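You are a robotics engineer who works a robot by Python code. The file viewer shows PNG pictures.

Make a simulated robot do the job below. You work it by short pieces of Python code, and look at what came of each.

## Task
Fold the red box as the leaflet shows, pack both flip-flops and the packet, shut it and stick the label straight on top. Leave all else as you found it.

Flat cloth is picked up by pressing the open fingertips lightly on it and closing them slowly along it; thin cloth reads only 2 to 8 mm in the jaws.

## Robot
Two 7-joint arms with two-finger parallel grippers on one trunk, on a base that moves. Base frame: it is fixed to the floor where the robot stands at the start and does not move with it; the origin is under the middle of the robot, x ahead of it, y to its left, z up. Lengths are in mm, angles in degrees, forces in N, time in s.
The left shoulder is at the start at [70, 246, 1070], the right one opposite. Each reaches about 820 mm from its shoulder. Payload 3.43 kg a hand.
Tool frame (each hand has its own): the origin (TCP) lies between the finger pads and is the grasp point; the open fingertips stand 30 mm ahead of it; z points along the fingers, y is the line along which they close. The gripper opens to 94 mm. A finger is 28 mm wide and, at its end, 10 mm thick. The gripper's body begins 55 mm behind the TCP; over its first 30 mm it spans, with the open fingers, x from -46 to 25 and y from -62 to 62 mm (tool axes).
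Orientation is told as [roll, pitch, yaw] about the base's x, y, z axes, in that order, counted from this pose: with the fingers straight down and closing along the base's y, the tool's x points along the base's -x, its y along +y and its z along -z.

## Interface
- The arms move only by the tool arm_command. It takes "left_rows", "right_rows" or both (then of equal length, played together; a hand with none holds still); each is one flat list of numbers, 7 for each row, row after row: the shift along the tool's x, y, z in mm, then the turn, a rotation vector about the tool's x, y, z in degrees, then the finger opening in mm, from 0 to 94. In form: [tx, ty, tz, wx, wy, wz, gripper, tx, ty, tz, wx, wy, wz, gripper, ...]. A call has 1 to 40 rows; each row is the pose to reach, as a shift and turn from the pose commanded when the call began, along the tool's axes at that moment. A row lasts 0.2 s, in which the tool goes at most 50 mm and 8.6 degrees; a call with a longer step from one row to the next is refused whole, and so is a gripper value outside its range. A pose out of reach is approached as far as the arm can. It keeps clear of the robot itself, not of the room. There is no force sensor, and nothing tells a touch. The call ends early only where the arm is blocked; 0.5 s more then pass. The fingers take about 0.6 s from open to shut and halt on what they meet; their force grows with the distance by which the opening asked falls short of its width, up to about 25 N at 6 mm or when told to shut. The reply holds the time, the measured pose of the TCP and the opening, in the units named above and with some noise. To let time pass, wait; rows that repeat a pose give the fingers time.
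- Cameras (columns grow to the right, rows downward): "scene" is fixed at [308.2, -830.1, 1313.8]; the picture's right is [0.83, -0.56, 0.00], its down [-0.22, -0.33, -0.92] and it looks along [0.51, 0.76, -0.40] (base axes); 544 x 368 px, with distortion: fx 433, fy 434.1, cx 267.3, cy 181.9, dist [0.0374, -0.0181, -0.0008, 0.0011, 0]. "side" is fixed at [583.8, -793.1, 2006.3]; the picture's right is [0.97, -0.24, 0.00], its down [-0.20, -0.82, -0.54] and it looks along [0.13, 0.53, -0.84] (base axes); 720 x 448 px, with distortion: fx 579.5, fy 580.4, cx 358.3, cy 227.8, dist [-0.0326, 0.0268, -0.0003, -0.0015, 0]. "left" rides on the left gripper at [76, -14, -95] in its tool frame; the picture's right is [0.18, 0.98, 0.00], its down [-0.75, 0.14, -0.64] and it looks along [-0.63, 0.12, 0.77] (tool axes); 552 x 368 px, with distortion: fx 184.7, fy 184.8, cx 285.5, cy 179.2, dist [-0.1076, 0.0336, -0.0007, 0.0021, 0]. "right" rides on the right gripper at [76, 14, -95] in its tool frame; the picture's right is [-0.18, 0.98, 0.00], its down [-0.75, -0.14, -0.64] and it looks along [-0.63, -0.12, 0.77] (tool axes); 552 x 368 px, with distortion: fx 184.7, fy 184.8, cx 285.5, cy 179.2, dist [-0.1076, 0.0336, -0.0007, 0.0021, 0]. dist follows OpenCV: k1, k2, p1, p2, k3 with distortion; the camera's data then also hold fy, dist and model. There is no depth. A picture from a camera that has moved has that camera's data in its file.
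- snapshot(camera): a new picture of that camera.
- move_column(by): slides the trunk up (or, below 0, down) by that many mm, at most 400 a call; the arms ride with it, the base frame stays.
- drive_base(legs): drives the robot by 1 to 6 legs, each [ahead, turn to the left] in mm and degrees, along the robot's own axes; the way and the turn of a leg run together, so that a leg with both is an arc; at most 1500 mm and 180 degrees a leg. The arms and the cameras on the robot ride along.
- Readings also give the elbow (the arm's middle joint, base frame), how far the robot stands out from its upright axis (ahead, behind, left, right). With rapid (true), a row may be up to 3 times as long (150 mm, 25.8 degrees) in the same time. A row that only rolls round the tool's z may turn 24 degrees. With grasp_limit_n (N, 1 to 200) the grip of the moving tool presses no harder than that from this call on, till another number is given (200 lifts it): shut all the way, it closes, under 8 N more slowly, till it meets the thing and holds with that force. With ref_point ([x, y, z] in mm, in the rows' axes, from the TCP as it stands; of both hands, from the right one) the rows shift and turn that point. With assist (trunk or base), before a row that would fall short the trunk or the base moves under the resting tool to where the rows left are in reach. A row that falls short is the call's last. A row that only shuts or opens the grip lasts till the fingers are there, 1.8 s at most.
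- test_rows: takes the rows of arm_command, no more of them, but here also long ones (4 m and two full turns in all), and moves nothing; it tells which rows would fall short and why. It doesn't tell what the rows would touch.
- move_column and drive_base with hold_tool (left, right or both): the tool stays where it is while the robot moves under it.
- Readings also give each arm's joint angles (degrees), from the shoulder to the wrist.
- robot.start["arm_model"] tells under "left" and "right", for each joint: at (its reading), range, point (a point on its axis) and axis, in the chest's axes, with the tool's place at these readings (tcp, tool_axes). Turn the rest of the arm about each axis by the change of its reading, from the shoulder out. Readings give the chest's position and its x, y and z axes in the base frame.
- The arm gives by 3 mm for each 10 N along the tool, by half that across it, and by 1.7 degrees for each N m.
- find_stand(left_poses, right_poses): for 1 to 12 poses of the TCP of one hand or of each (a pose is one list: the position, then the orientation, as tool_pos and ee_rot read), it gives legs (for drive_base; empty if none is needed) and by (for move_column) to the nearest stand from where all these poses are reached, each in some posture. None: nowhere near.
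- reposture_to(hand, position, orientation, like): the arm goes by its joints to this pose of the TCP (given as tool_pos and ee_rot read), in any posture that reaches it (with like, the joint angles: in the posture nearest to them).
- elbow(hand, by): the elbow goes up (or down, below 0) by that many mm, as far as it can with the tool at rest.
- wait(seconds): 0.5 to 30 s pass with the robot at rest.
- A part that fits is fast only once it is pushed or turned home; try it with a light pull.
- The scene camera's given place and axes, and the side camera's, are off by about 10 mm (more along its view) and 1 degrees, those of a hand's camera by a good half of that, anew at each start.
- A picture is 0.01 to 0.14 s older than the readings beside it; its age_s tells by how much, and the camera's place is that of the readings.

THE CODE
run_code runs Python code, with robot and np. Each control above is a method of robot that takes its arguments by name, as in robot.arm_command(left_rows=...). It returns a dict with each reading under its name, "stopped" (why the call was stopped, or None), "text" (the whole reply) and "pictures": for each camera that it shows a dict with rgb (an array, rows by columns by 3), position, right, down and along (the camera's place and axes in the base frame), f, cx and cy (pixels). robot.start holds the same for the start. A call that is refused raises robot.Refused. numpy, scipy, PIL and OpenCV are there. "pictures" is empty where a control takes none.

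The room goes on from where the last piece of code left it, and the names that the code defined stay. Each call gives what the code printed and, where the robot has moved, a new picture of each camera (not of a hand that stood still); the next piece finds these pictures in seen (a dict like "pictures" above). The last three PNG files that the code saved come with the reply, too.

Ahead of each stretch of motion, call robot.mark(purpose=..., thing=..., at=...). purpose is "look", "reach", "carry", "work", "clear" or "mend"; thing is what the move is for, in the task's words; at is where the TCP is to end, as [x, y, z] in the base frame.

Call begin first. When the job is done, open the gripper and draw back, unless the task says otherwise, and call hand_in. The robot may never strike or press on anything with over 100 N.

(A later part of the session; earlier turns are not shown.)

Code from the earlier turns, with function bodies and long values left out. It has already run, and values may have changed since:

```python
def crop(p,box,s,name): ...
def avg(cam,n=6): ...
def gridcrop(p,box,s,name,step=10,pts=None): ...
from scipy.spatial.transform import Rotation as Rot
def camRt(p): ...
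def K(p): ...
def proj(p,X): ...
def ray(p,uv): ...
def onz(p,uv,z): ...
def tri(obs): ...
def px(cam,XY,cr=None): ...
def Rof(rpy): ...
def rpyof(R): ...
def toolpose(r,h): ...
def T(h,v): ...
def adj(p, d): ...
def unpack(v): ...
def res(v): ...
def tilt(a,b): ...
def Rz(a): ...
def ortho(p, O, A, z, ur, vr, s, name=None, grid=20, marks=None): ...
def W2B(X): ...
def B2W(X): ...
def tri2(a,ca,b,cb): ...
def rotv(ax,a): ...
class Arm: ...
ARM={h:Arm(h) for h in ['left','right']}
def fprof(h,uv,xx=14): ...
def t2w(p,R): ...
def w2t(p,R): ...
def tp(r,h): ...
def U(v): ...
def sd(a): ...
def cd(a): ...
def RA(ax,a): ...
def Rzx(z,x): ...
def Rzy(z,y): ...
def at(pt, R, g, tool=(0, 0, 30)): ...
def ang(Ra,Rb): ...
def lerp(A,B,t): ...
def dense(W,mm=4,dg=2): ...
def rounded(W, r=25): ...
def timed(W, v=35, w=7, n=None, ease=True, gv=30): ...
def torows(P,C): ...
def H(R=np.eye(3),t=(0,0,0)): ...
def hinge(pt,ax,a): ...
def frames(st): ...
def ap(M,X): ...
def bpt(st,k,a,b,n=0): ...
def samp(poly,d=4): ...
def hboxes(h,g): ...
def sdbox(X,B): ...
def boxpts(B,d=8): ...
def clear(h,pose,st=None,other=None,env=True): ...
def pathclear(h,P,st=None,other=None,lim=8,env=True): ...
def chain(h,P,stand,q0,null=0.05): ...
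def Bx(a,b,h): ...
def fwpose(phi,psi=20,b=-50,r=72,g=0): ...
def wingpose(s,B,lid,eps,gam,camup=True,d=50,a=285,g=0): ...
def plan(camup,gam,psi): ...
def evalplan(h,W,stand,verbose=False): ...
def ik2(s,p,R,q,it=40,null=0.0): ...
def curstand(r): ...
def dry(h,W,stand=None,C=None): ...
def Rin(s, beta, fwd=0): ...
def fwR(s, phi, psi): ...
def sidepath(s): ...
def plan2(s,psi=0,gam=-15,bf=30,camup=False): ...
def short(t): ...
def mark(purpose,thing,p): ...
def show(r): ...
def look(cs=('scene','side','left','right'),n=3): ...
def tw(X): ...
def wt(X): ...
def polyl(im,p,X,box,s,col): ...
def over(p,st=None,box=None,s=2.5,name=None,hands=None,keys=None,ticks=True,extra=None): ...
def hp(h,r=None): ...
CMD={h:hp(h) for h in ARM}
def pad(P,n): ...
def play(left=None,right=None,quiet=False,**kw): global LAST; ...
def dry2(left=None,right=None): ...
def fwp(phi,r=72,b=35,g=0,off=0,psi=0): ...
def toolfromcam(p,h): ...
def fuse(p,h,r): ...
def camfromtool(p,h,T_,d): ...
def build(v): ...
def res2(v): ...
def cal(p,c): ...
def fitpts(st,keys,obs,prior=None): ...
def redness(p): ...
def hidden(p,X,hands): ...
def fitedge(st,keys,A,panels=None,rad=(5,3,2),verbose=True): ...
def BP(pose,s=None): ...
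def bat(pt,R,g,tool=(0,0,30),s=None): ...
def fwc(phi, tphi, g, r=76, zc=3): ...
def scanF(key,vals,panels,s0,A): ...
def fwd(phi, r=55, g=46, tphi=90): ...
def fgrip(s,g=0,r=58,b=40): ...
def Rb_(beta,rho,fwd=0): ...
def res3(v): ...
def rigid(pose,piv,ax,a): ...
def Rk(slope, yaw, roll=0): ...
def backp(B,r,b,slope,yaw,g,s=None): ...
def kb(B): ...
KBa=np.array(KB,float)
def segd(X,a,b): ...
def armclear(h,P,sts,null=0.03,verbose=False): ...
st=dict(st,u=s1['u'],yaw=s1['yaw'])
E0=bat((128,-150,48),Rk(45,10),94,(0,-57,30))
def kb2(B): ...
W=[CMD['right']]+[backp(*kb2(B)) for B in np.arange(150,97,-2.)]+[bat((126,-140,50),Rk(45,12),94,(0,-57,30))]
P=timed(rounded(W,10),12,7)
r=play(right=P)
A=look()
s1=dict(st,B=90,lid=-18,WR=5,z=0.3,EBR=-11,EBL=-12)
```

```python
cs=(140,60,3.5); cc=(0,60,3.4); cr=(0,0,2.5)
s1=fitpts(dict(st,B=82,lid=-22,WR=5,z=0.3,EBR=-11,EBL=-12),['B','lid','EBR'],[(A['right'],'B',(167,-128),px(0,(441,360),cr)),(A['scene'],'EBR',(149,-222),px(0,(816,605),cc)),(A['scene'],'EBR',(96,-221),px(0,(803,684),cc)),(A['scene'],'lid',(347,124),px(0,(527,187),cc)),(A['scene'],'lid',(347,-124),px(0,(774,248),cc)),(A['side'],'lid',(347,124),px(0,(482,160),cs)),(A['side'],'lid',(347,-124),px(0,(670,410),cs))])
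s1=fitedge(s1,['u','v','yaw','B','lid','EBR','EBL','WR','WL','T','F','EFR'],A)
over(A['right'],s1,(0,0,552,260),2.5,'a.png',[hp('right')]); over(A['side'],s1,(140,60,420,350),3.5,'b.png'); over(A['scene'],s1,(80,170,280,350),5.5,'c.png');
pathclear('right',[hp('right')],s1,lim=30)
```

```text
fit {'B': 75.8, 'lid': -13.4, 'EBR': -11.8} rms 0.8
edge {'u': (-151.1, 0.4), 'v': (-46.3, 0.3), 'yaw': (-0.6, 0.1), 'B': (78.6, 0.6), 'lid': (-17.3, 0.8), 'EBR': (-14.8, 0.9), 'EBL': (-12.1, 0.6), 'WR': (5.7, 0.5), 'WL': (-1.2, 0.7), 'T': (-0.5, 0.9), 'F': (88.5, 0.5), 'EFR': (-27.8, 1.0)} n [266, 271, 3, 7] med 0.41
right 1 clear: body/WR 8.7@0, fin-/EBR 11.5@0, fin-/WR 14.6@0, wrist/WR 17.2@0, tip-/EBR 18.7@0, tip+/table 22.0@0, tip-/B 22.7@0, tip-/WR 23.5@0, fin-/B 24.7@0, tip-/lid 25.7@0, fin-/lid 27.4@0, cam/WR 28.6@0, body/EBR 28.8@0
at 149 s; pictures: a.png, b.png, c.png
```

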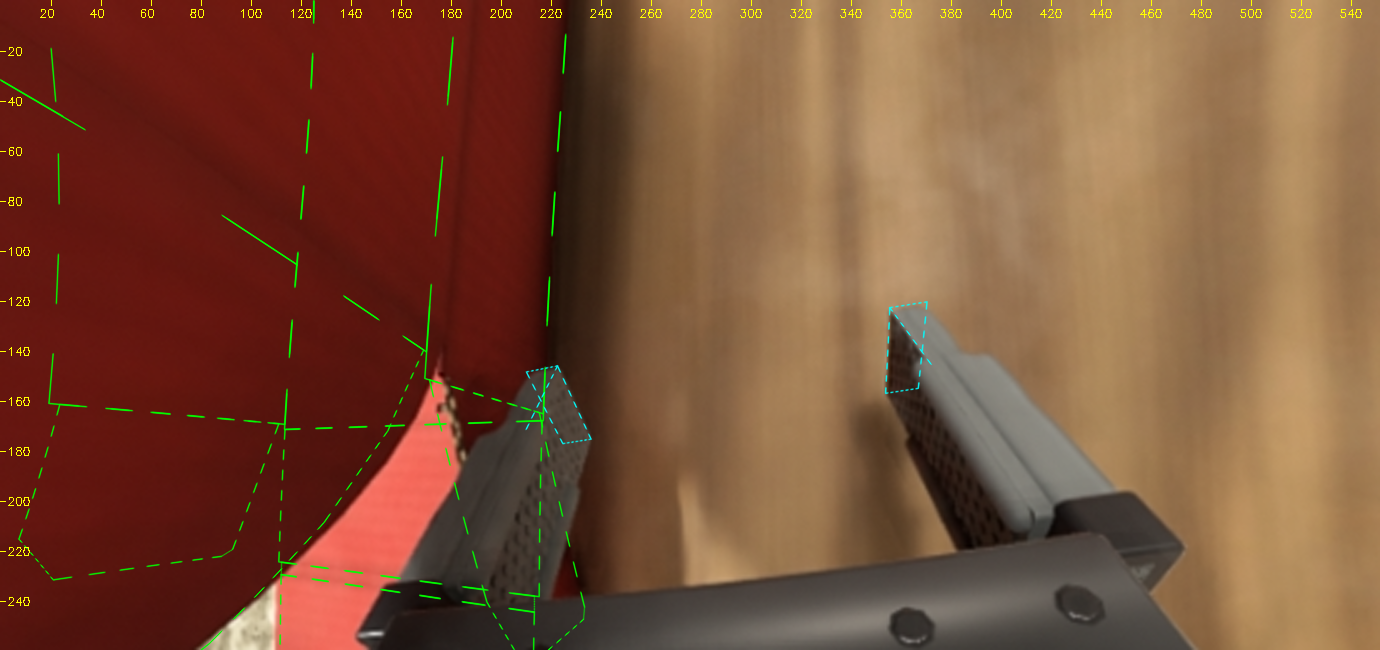

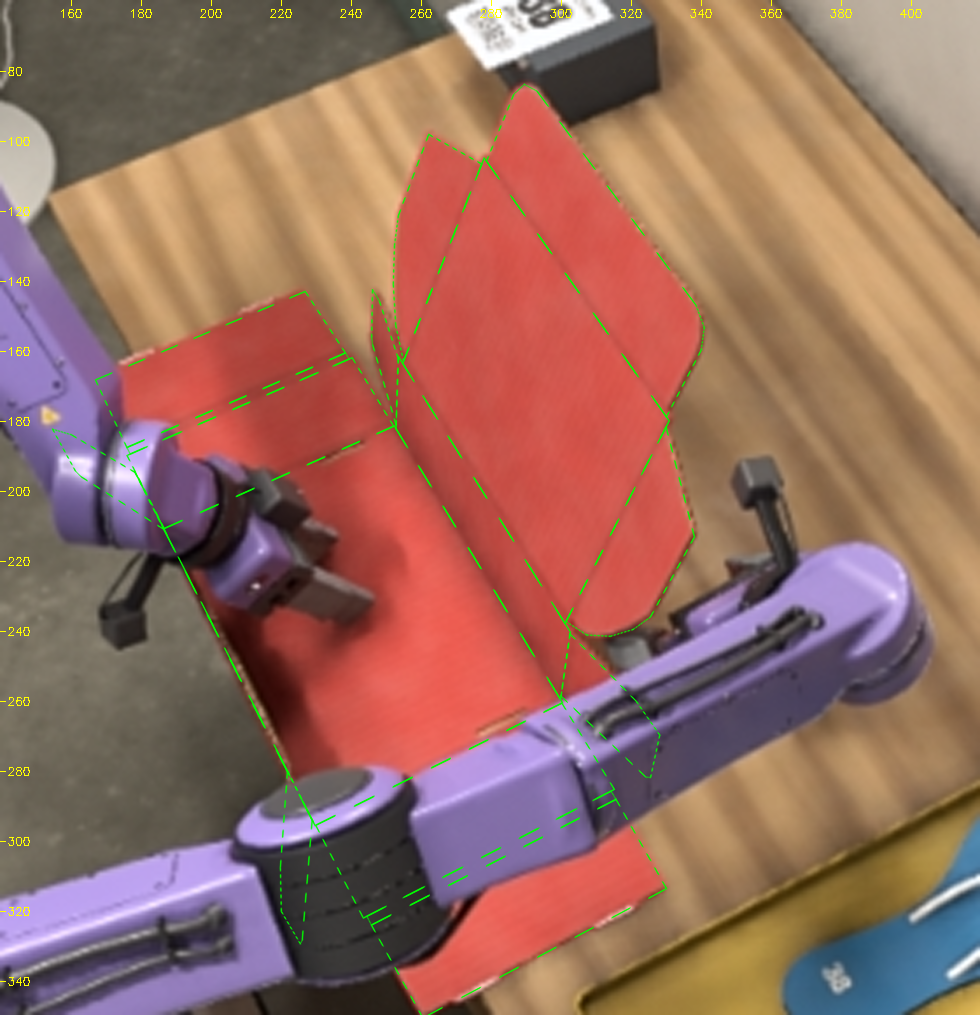

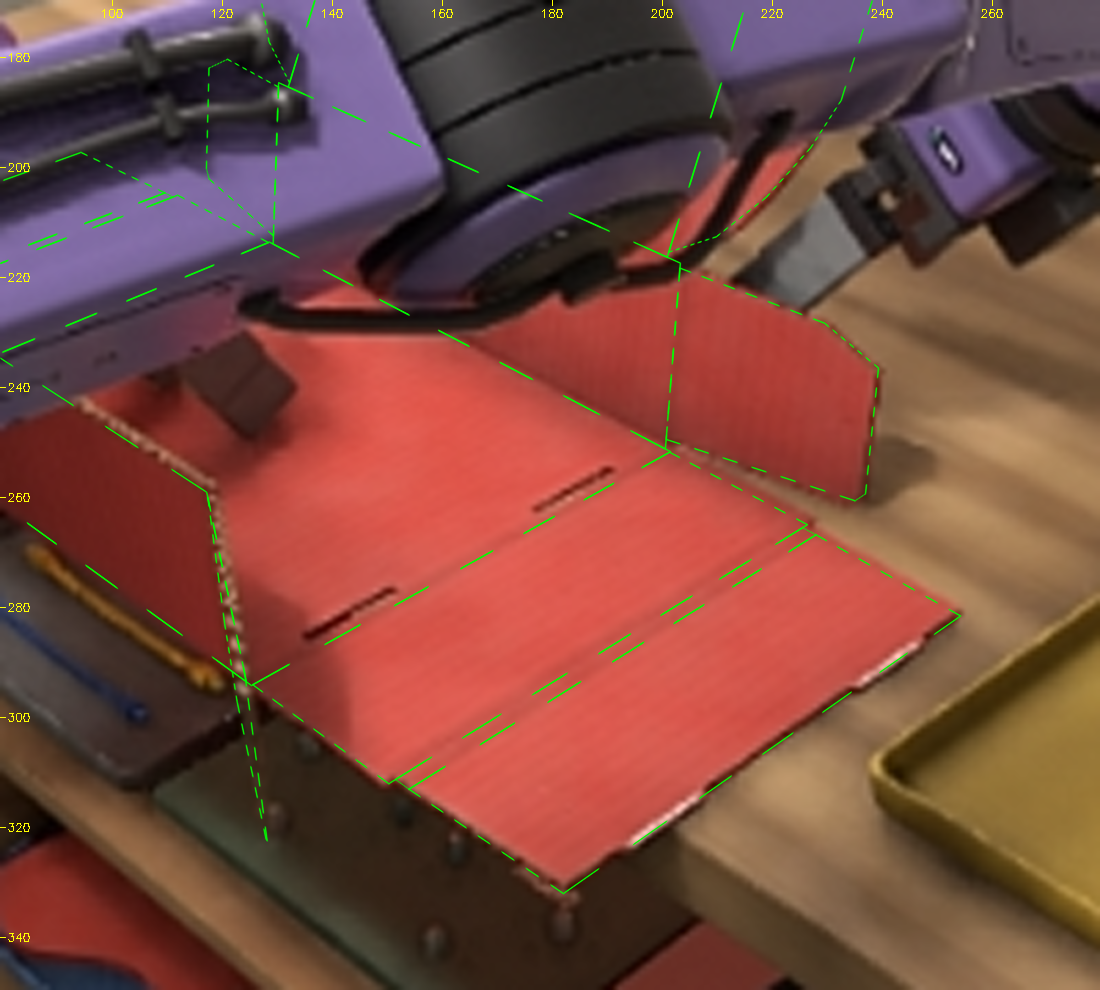

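```python
st=dict(st,u=-150.6,v=-46.2,yaw=-0.5,F=90,B=77,lid=-15,EBR=-13,EBL=-12,EFR=-26,EFL=-25,WR=5.5)
def kb3(B):
    k=kb2(B); k[1]=64; return k
def deep(B,dz):
    k=kb3(min(B,154)); k[0]=B; p=backp(*k); return (p[0]+[0,0,-dz],p[1],p[2])
W=[CMD['right']]+[deep(B,float(np.interp(B,[110,140,152],[0,4,9]))) for B in np.arange(88,152.1,2)]
P=timed(rounded(W,8),11,6); print(len(P),dry2(right=P))
pathclear('right',[deep(B,0) for B in (88,100,120,140,158)],[dict(st,B=B,lid=min(-15,113-B),EBR=-13 if B<150 else -55) for B in (88,100,120,140,158)],hp('left'),lim=6)
mark('work','back wall of the red box',P[-1][0]); r=play(right=P)
r=play(right=[deep(153.5,10),deep(155,11),deep(156.5,11.5)])
r=robot.wait(seconds=5); LAST=r; print(np.round(tp(r,'right')[0]-CMD['right'][0],1))
A=look(); s1=dict(st,B=155,lid=-42,z=0.3,EBR=-45,EBL=-45)
over(A['side'],s1,(140,120,380,360),4.2,'b.png'); over(A['scene'],s1,(20,120,280,340),4.5,'c.png');
```

```text
16 every row is in reach
right 5 clear: fin-/lid 2.3@0, fin-/WR 2.3@0, tip-/B 2.4@3, tip-/lid 3.2@0, fin-/EBR 4.9@0, fin-/B 5.5@0
left [-163.9  -20.2   38.3] err [-4.8 -1.2  6.3] [ 0.  -0.5  0. ] g 50.6 q [141, 1, 42, 125, -87, -46, 132]
right [ -54.7 -138.4   66.3] err [ 4.  -2.5  8.9] [-0.4 -0.   0.4] g 91.5 q [131, 9, 30, 87, -5, -57, 132]
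t 152.4 chest z 1071.0
left [-164.   -20.2   38.3] err [-4.9 -1.2  6.3] [ 0.  -0.5 -0.1] g 50.6 q [141, 1, 42, 125, -87, -46, 132]
right [ -56.3 -137.2   62.4] err [ 5.3 -1.9 11.6] [-0.7  0.6  0.3] g 90.8 q [131, 8, 30, 87, -6, -57, 133]
t 153.7 chest z 1070.9
[ 3.  -2.7  6.4]
at 159 s; pictures: scene, right, side, b.png, c.png
```

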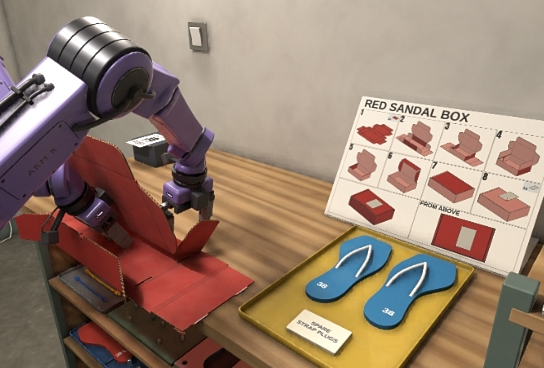

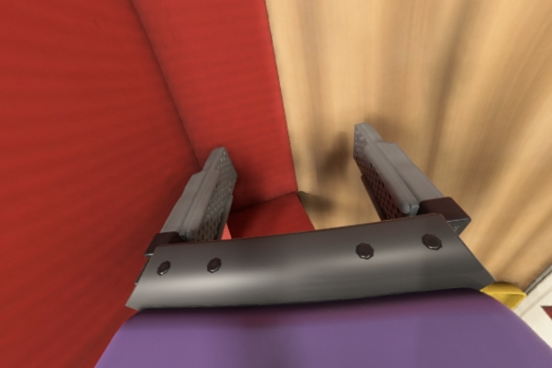

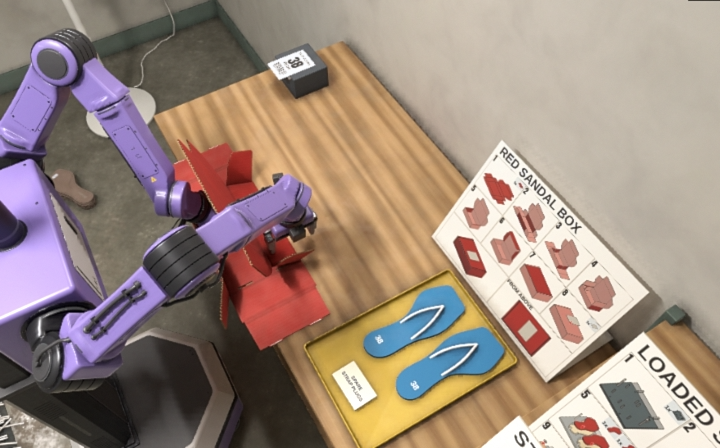

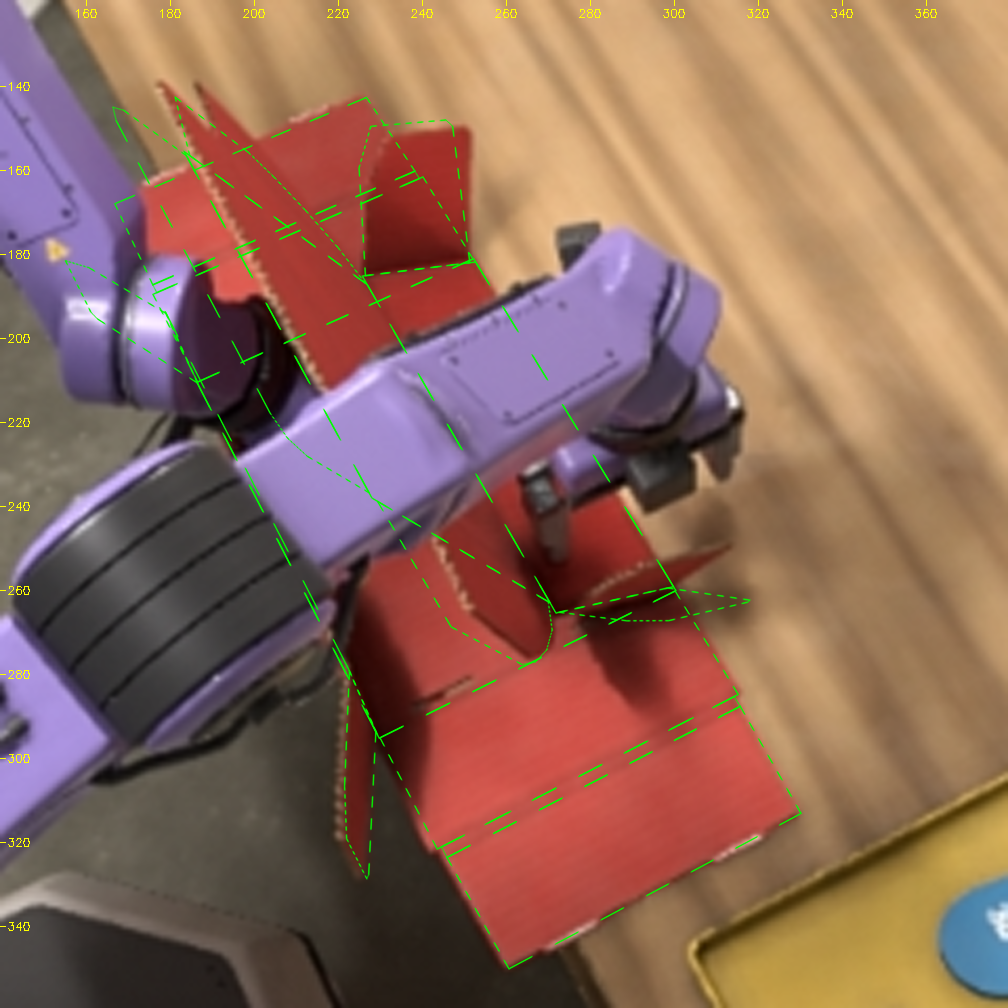

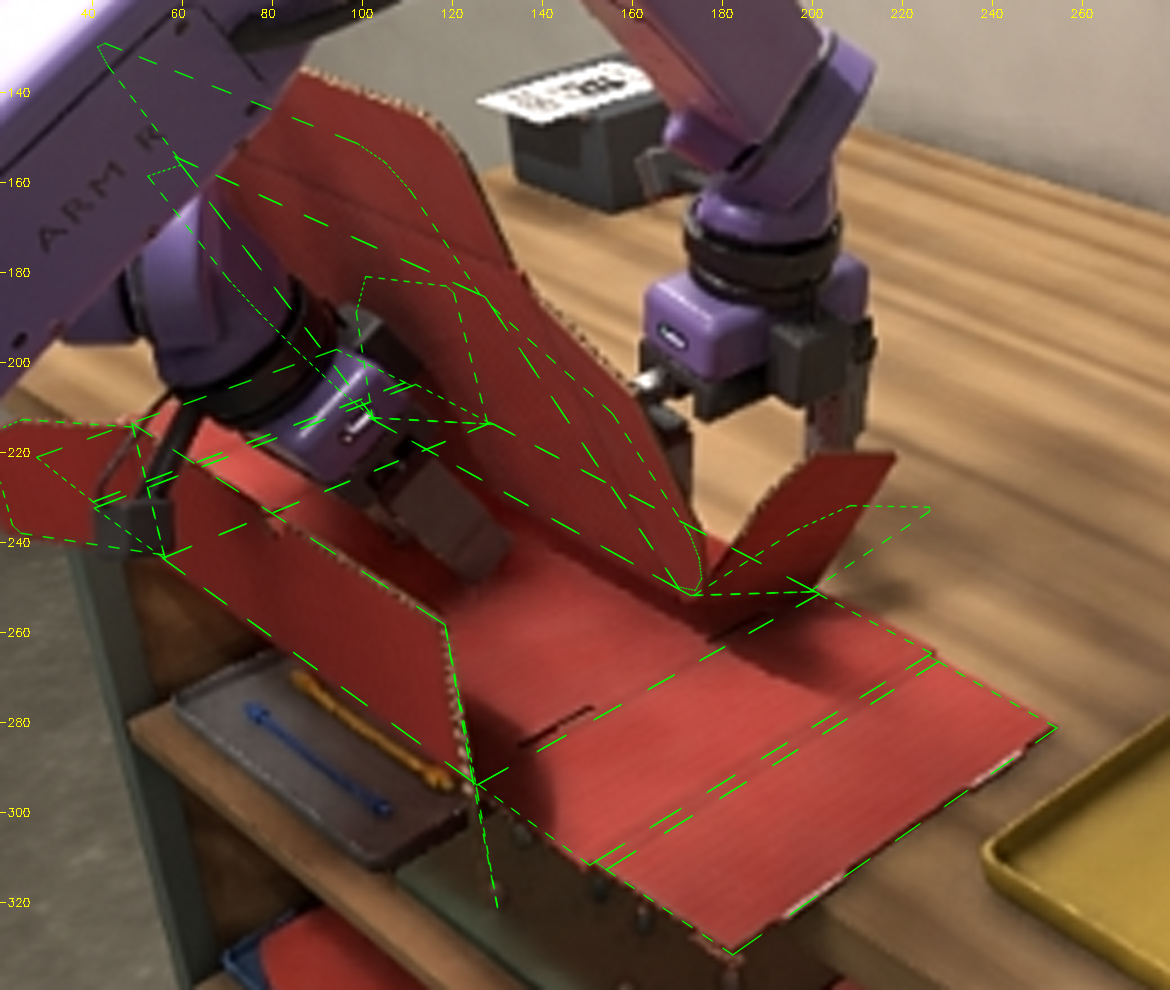

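```python
names=['hp','tp','play','dry2','dry','timed','rounded','lerp','dense','at','bat','BP','rigid','Rdown','Rin','Rk','fwR','fgrip','Rzx','Rzy','RA','Rz','backp','kb','kb2','kb3','deep','mark','curstand','show','frames','bpt','pathclear','armclear','look','over','fitedge','fitpts','scanF','px','proj','onz','tri','tw','wt','ortho','gridcrop']
mark('work','red box',CMD['right'][0])
r=robot.wait(seconds=9); LAST=r; show(r)
A=look()
sdeep=dict(st,B=158,lid=-50,EBR=-65,EBL=-65)
over(A['side'],None,(180,100,560,400),2.6,'a.png')
over(A['scene'],None,(100,100,440,340),2.8,'b.png')
over(A['right'],None,None,1.8,'c.png')
print(KBa)
```

```text
left [-164.   -20.2   38.4] rpy [  0.1 -30.6   0.2] g 50.6 q [141, 1, 42, 125, -87, -46, 132]
right [ -58.9 -137.7   56.8] rpy [ -0.5  11.2 -90.2] g 92.2 q [131, 8, 29, 88, -6, -56, 132]
t 167.8 stopped None stand [-597.9  -48.8   -1.3 1070.9]
[[  13.5  134.  -160.    28.   -12.     0. ]
 [  22.   130.  -151.    17.   -11.    18. ]
 [  32.   122.  -142.     9.    -9.    42. ]
 [  45.   108.  -133.     5.    -3.    56. ]
 [  58.    88.  -127.     6.     4.    70. ]
 [  70.    68.  -119.    11.    10.    84. ]
 [  82.    60.  -110.    23.    13.    94. ]
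 [  95.    58.  -102.    38.    13.    94. ]
 [ 110.    58.   -94.    54.     9.    94. ]
 [ 130.    58.   -86.    70.     4.    94. ]
 [ 154.    58.   -82.    78.     0.    94. ]]
at 168 s; pictures: scene, side, a.png, b.png, c.png
```

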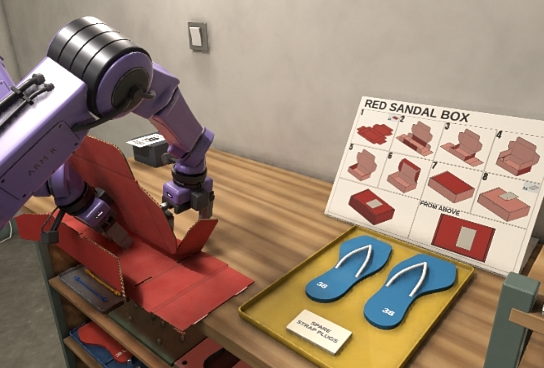

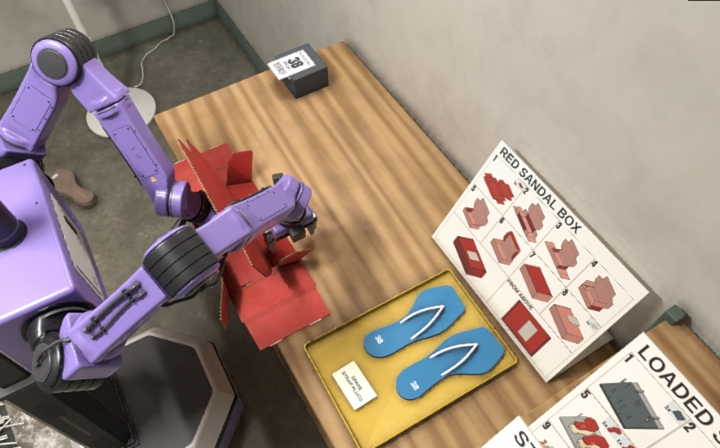

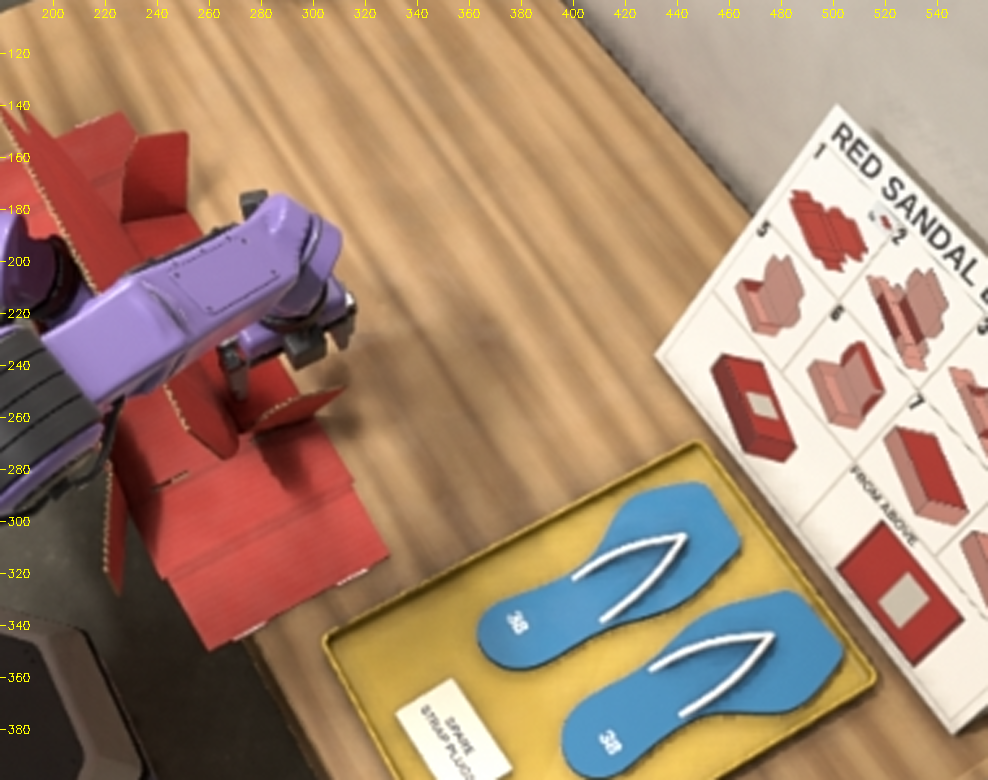

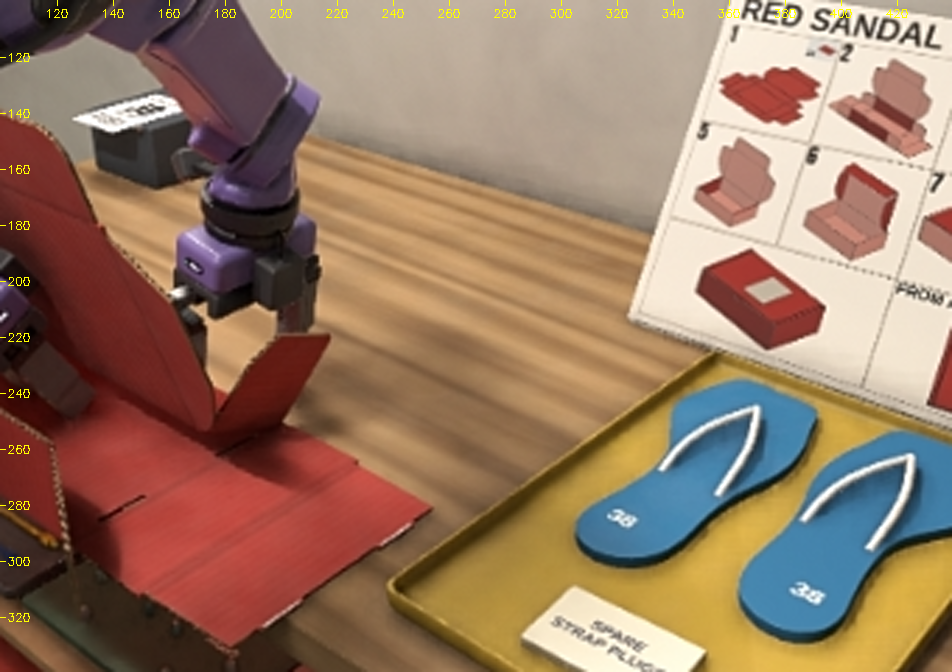

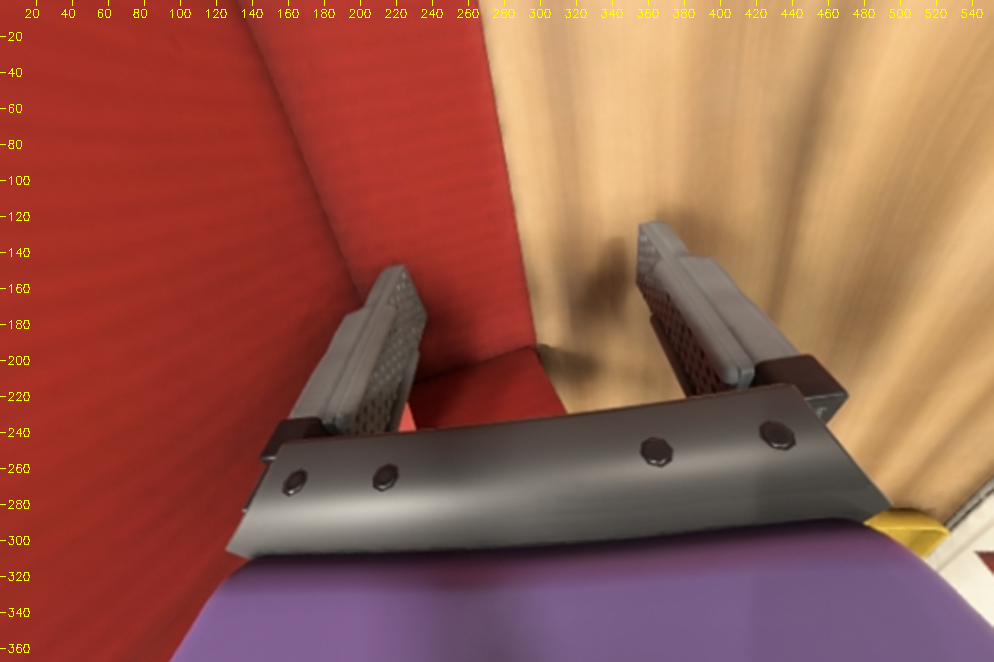

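```python
def stB(B): return dict(st,B=B,EBR=float(np.interp(B,[110,130,158],[-35,-45,-65])),EBL=-35,lid=float(np.interp(B,[135,158],[-26,-50])))
Wr=[CMD['right']]+[backp(*kb2(B)) for B in (150,140,130,120)]
e1=bat((112,-112,56),Rk(50,12),80,(0,-45,30)); e2=bat((150,-140,46),Rk(38,6),50,(0,-30,30)); e3=bat((164,-176,28),Rk(26,0),20,(0,-15,30))
Wr+= [e1,e2,e3]
Pr=timed(rounded(Wr,15),22,6); print(len(Pr))
print(dry2(None,Pr))
sF=stB(90)
print(pathclear('right',Pr[len(Pr)//2:],sF))
for p in Pr: 
    t=p[0]+p[1]@np.array([0,-(p[2]/2+5),30]); print(np.round(t-[st['u'],st['v'],0]),round(p[2]))
```

```text
13
every row is in reach
right 7 clear: body/WR -10.3@0, wrist/WR -6.4@0, fin-/WR -0.7@0, fin-/lid 2.7@0, fin-/EBR 4.4@0
None
[ 42. -83.  29.] 94
[ 52. -85.  44.] 94
[ 58. -86.  50.] 94
[ 64. -88.  54.] 94
[ 72. -92.  57.] 93
[  88. -101.   57.] 88
[ 107. -111.   56.] 81
[ 123. -122.   52.] 70
[ 138. -134.   48.] 58
[ 150. -146.   43.] 46
[ 156. -161.   36.] 33
[ 160. -172.   30.] 24
[ 162. -177.   28.] 20
at 168 s; pictures: scene, side
```

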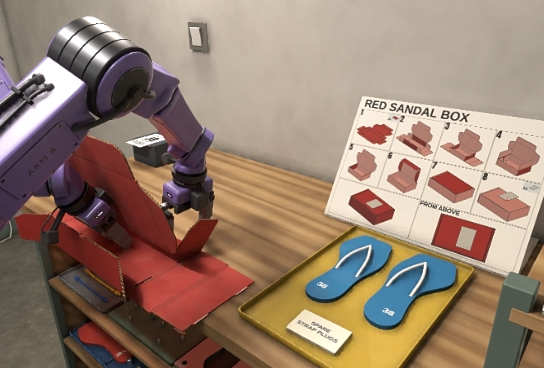

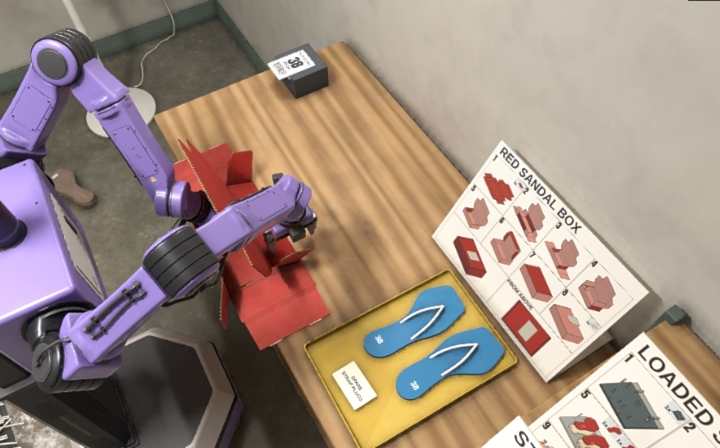

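```python
for i,p in enumerate(Pr[4:]): print(i+4,end=' '); pathclear('right',[p],sF,lim=15)
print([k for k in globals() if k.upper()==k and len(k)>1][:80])
```

```text
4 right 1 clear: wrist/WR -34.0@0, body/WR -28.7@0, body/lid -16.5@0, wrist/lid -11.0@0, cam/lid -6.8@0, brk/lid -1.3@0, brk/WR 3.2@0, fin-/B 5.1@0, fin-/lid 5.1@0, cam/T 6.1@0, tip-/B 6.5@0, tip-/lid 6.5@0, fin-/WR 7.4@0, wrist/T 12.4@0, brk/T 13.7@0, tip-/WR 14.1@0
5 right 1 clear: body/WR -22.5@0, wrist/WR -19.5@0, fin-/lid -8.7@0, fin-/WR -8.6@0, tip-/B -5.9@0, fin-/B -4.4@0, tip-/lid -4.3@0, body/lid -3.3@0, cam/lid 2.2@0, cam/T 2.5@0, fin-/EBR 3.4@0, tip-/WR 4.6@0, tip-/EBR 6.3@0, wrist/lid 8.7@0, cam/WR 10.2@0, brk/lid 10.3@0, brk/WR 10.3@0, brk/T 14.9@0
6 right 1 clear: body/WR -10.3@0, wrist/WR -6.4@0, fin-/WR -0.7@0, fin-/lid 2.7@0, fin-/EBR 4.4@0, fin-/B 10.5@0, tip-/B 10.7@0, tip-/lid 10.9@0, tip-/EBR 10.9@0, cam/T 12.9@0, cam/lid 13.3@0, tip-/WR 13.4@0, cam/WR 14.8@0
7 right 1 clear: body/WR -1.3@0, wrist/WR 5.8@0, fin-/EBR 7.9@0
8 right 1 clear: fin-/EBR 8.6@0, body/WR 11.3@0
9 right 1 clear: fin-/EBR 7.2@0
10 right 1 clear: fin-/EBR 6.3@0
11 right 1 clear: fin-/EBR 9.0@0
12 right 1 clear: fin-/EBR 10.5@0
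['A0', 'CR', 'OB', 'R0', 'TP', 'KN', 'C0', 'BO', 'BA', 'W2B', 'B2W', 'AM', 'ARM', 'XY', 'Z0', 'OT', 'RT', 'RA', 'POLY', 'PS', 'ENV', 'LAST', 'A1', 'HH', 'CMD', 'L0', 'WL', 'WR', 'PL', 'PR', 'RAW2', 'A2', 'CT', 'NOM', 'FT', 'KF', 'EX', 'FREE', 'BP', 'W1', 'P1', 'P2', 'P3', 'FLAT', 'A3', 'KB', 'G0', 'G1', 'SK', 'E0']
at 168 s; pictures: none, as the robot has not moved
```

```python
mark('reach','red box ear',Pr[-1][0])
r=play(right=Pr)
A=look()
s1=dict(st,B=90,lid=-26,EBR=-35,EBL=-35)
s1=fitedge(s1,['B','lid','EBR','EBL','T','WR','WL'],{c:A[c] for c in ('scene','side')},panels=['EBR','EBL','T','WR','WL'],rad=(8,5,3,2))
over(A['side'],s1,(160,100,460,380),3,'a.png')
over(A['scene'],s1,(20,80,320,350),3,'b.png')
over(A['right'],s1,None,1.8,'c.png')
```

```text
left [-163.8  -20.2   38.4] err [-4.6 -1.1  6.4] [ 0.  -0.1 -0.1] g 50.6 q [141, 1, 42, 125, -86, -46, 131]
right [  24.8 -250.9   41.1] err [-1.9 -0.2 -0.1] [-0.3  0.  -0.1] g 19.9 q [94, 35, 52, 53, 29, -84, 95]
t 170.9 chest z 1070.9
edge {'B': (86.8, 0.3), 'lid': (-27.9, 0.4), 'EBR': (-37.3, 0.5), 'EBL': (-30.6, 0.6), 'T': (-1.0, 0.9), 'WR': (5.7, 0.6), 'WL': (-0.9, 0.5)} n [162, 187] med 0.26
at 171 s; pictures: scene, right, side, a.png, b.png, c.png
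```

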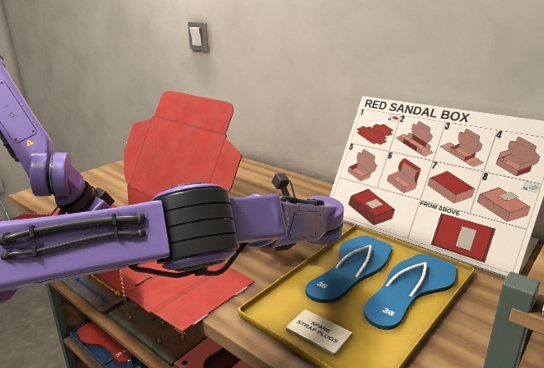

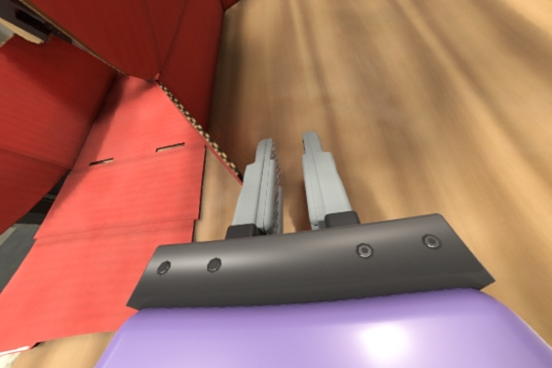

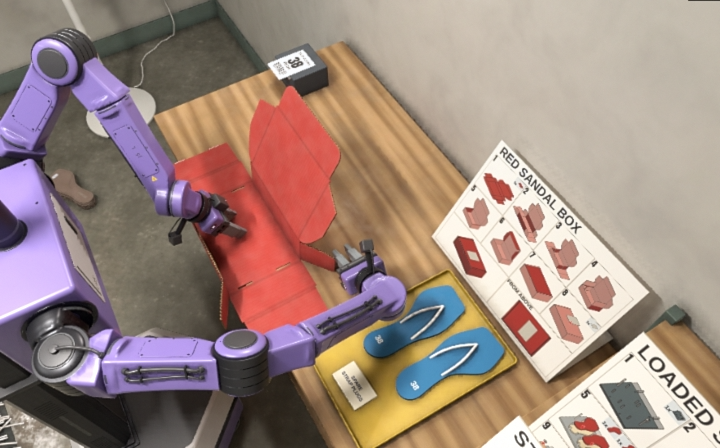

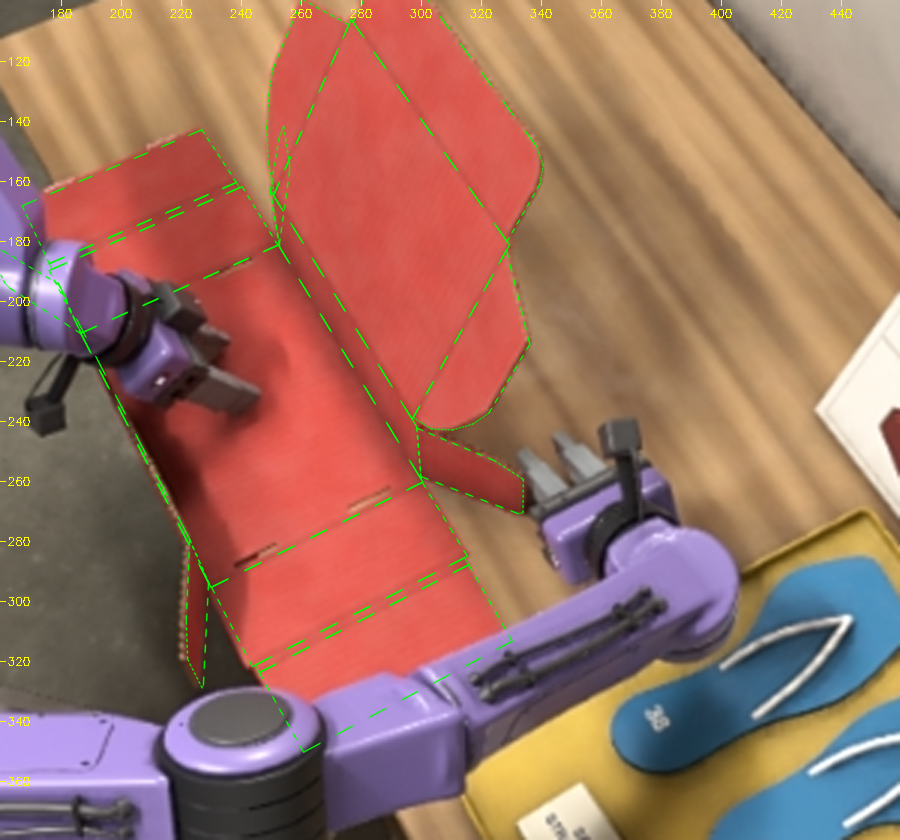

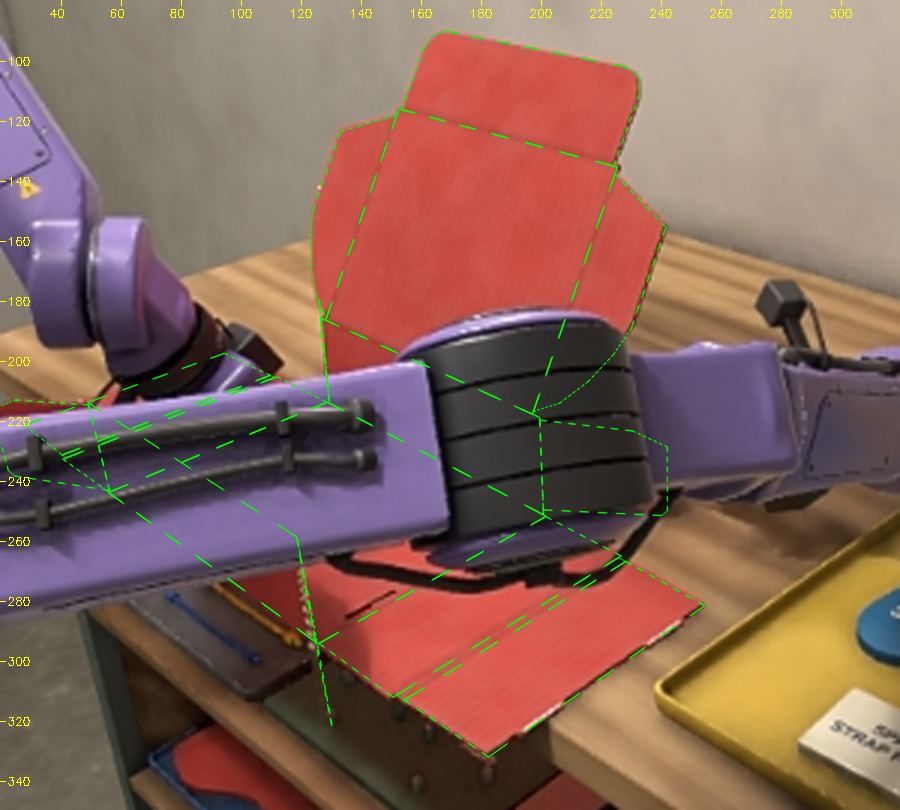

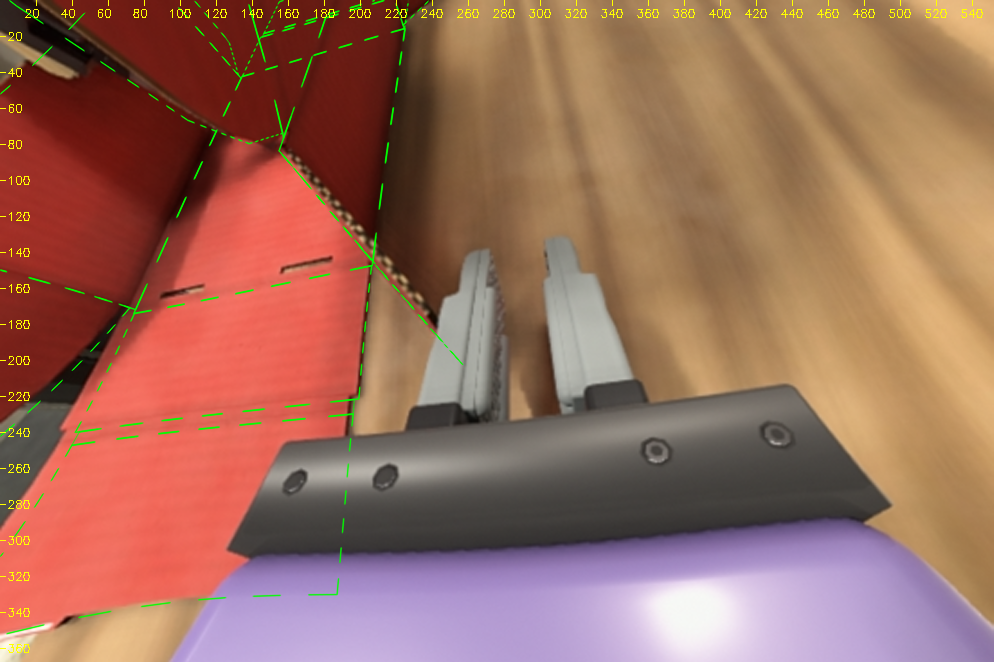

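```python
st.update(B=86,lid=-27.5,EBR=-37,EBL=-31)
def Sk(s,slope,yaw=0):  # hand on side s (+1 left, -1 right) pointing inward, camera up; yaw>0: tip toward the robot
    z=np.array([-sd(yaw),-s*cd(yaw)*cd(slope),-cd(yaw)*sd(slope)]); return Rzx(z,(0,-s*sd(slope),cd(slope)))
def earw(s,e,a,b,h,g,slope=24,yaw=0):
    # e=+1 back ear, -1 front ear; (a,b) given as for the back ear with b>0 outward; reference: tip of the pushing finger
    R=Sk(s,slope,yaw); sg=-np.sign(R[0,1])*e
    return bat((e*a,s*b,h),R,g,(0,sg*(g/2+5),30))
def earpath(s,e,aw=96.5,gf=24,h=28,slope=24,yaws=(0,)*8):
    K_=[(125,184,20),(85,188,32),(52,177,58),(33,155,80),(31,130,76),(42,107,57),(aw-40.5,97,38),(aw-gf-5,95.2,gf)]
    return [earw(s,e,a,b,h,g,slope,y) for (a,b,g),y in zip(K_,yaws)]
We=[CMD['right']]+earpath(-1,1)
Pe=timed(rounded(We,10),20,6,gv=18); print(len(Pe))
print(dry2(None,Pe))
pathclear('right',Pe,dict(st,EBR=170),other=hp('left'),lim=12)
Q=armclear('right',Pe,st)
for p in Pe: 
    t=p[0]+p[1]@np.array([0,-(p[2]/2+5),30]); print(np.round(t-[st['u'],st['v'],0]),round(p[2]))
```

```text
12
every row is in reach
right 12 clear: fin+/B 0.3@11, fin+/EBR 0.3@11, tip+/B 1.2@11, cam/WR 3.0@11, tip+/EBR 4.2@11, body/WR 11.7@11
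right forearm gap [120, 113, 107, 104, 99, 92, 83, 75, 70, 68, 68, 68] ik err 0.0
[ 154. -179.   28.] 20
[ 134. -183.   28.] 20
[ 113. -186.   28.] 23
[  90. -188.   28.] 30
[  65. -182.   28.] 47
[  45. -171.   28.] 64
[  32. -152.   28.] 78
[  31. -133.   28.] 75
[  39. -113.   28.] 61
[  51. -101.   28.] 44
[ 62. -97.  28.] 30
[ 67. -96.  28.] 24
at 171 s; pictures: scene, side
```

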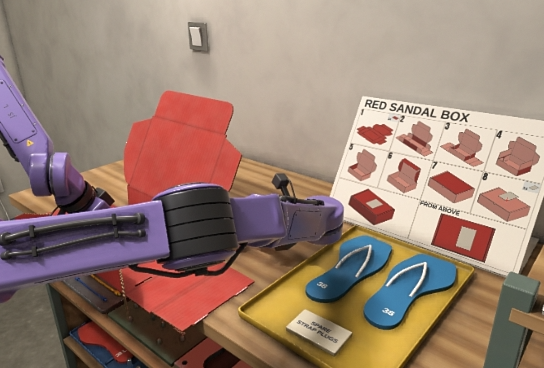

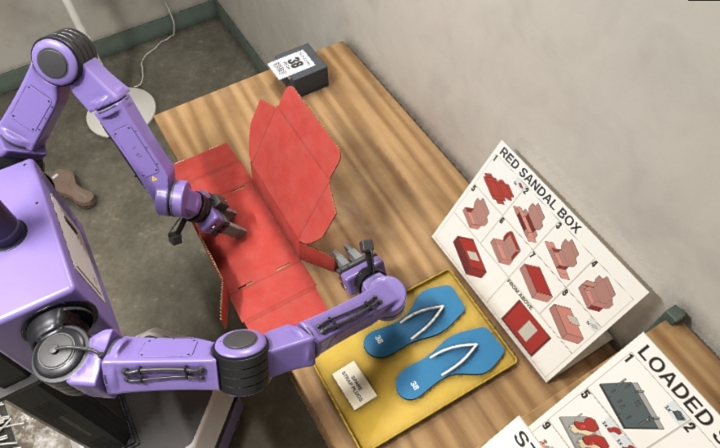

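```python
def earpath(s,e,aw=96.5,gf=24,h=(27,27,27,27,28,30,31,31),slope=(25,25,25,24,23,21,20,20),yaws=(0,)*8,bf=94.6):
    K_=[(125,184,20),(85,188,32),(52,177,58),(33,155,80),(31,130,76),(42,107,57),(aw-40.5,bf+2,38),(aw-gf-5,bf,gf)]
    return [earw(s,e,a,b,hh,g,sl,y) for (a,b,g),y,hh,sl in zip(K_,yaws,h,slope)]
We=[CMD['right']]+earpath(-1,1)
Pe=timed(rounded(We,10),15,6,gv=14); print(len(Pe))
pathclear('right',Pe,dict(st,EBR=170),other=hp('left'),lim=12)
mark('work','red box ear',Pe[-1][0])
r=play(right=Pe)
A=look()
s1=dict(st,EBR=158)
over(A['side'],s1,(160,100,460,380),3,'a.png')
over(A['right'],s1,None,1.8,'c.png')
```

```text
16
right 16 clear: fin+/B 0.4@15, fin+/EBR 0.4@15, cam/WR 0.7@15, tip+/B 0.9@15, tip+/EBR 4.1@15
left [-161.4  -18.6   37.5] err [-2.2  0.4  5.5] [ 0.2 -0.1  0.2] g 49.3 q [142, 2, 42, 125, -85, -47, 130]
right [ -64.6 -176.    39.6] err [ 2.6 -6.3 -1.7] [-0.2 -0.2 -0.4] g 22.6 q [99, 47, 53, 88, 21, -57, 83]
t 174.4 chest z 1067.4
at 174 s; pictures: scene, right, side, a.png, c.png
```

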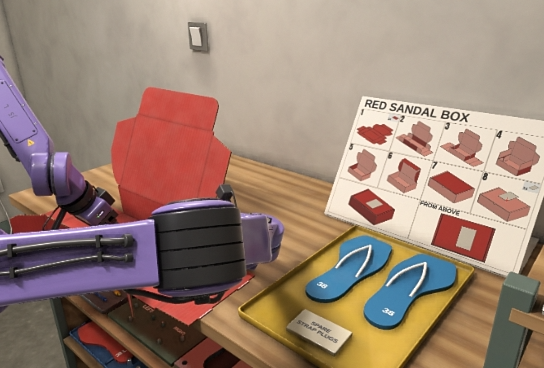

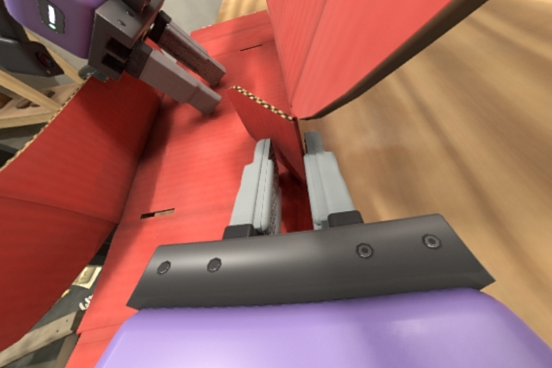

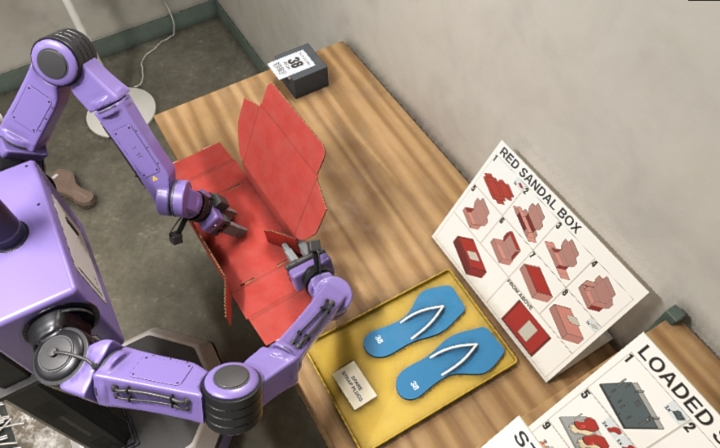

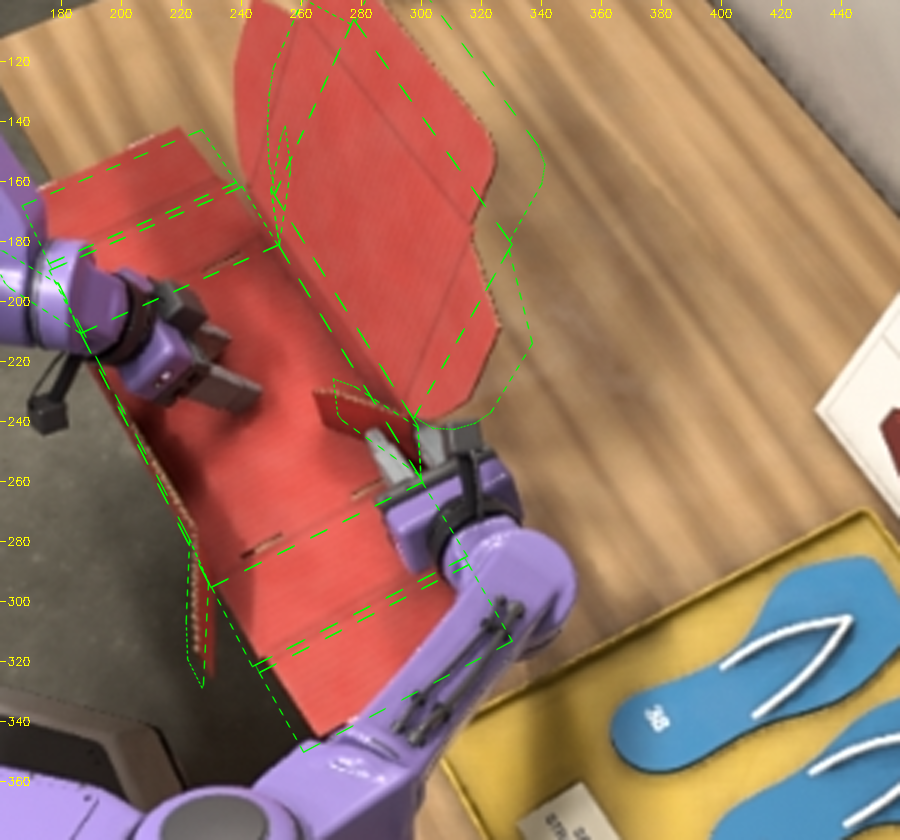

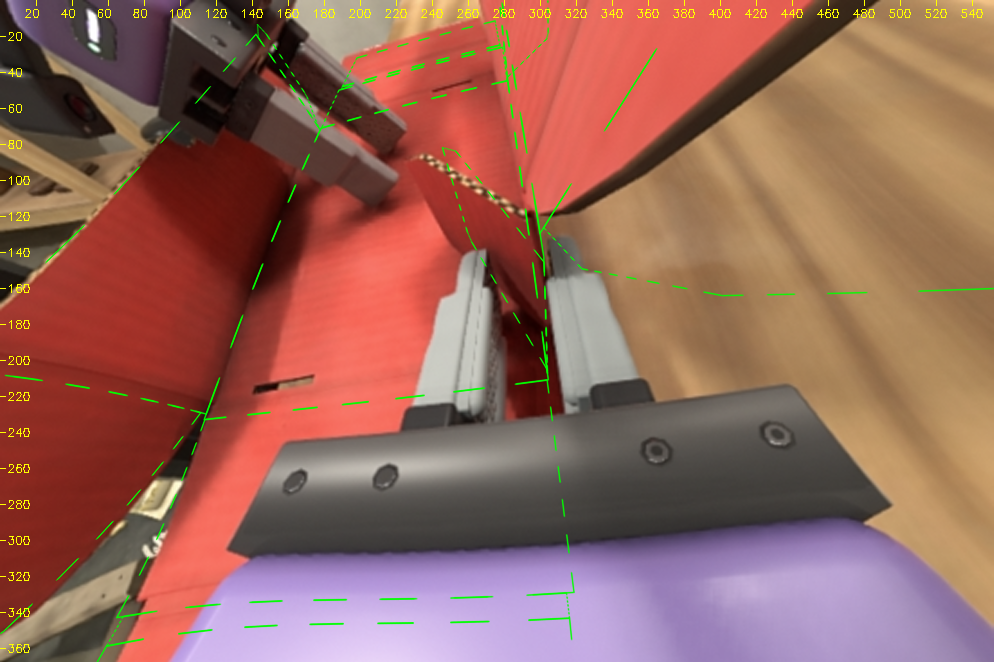

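```python
r=robot.wait(seconds=0.5); LAST=r
for h in ARM:
    p,R=tp(r,h); print(h,np.round(p,1),'err',np.round(p-CMD[h][0],1),np.round(np.degrees(Rot.from_matrix(R@CMD[h][1].T).as_rotvec()),1),'g',r[h+'_gripper_width'])
print(curstand(r))
A=look()
s1=dict(st,EBR=150,yaw=3,B=92,lid=-22,v=st['v']+2)
s1=fitedge(s1,['u','v','yaw','B','lid','WR','WL','EFR'],{c:A[c] for c in ('scene','side')},panels=['T','WR','WL','IL','SL','IR','SR','EFR'],rad=(10,8,5,3,2))
over(A['side'],s1,(160,70,460,380),3,'a.png')
over(A['scene'],s1,(20,80,320,350),3,'b.png')
over(A['right'],s1,None,1.8,'c.png')
```

```text
left [-161.4  -18.6   37.5] err [-2.3  0.5  5.5] [ 0.1 -0.2  0.4] g 49.3
right [ -65.5 -170.6   40.6] err [ 1.7 -0.9 -0.7] [-0.2 -0.3 -0.1] g 27.3
(np.float64(-596.7026824896756), np.float64(-48.22420178783311), np.float64(-1.2624300355950666), np.float64(1067.9))
edge {'u': (-153.3, 0.4), 'v': (-37.6, 0.5), 'yaw': (2.1, 0.1), 'B': (92.7, 0.4), 'lid': (-28.9, 0.5), 'WR': (5.0, 0.6), 'WL': (0.4, 0.6), 'EFR': (-22.6, 0.8)} n [209, 246] med 0.26
at 175 s; pictures: scene, right, side, a.png, b.png, c.png
```

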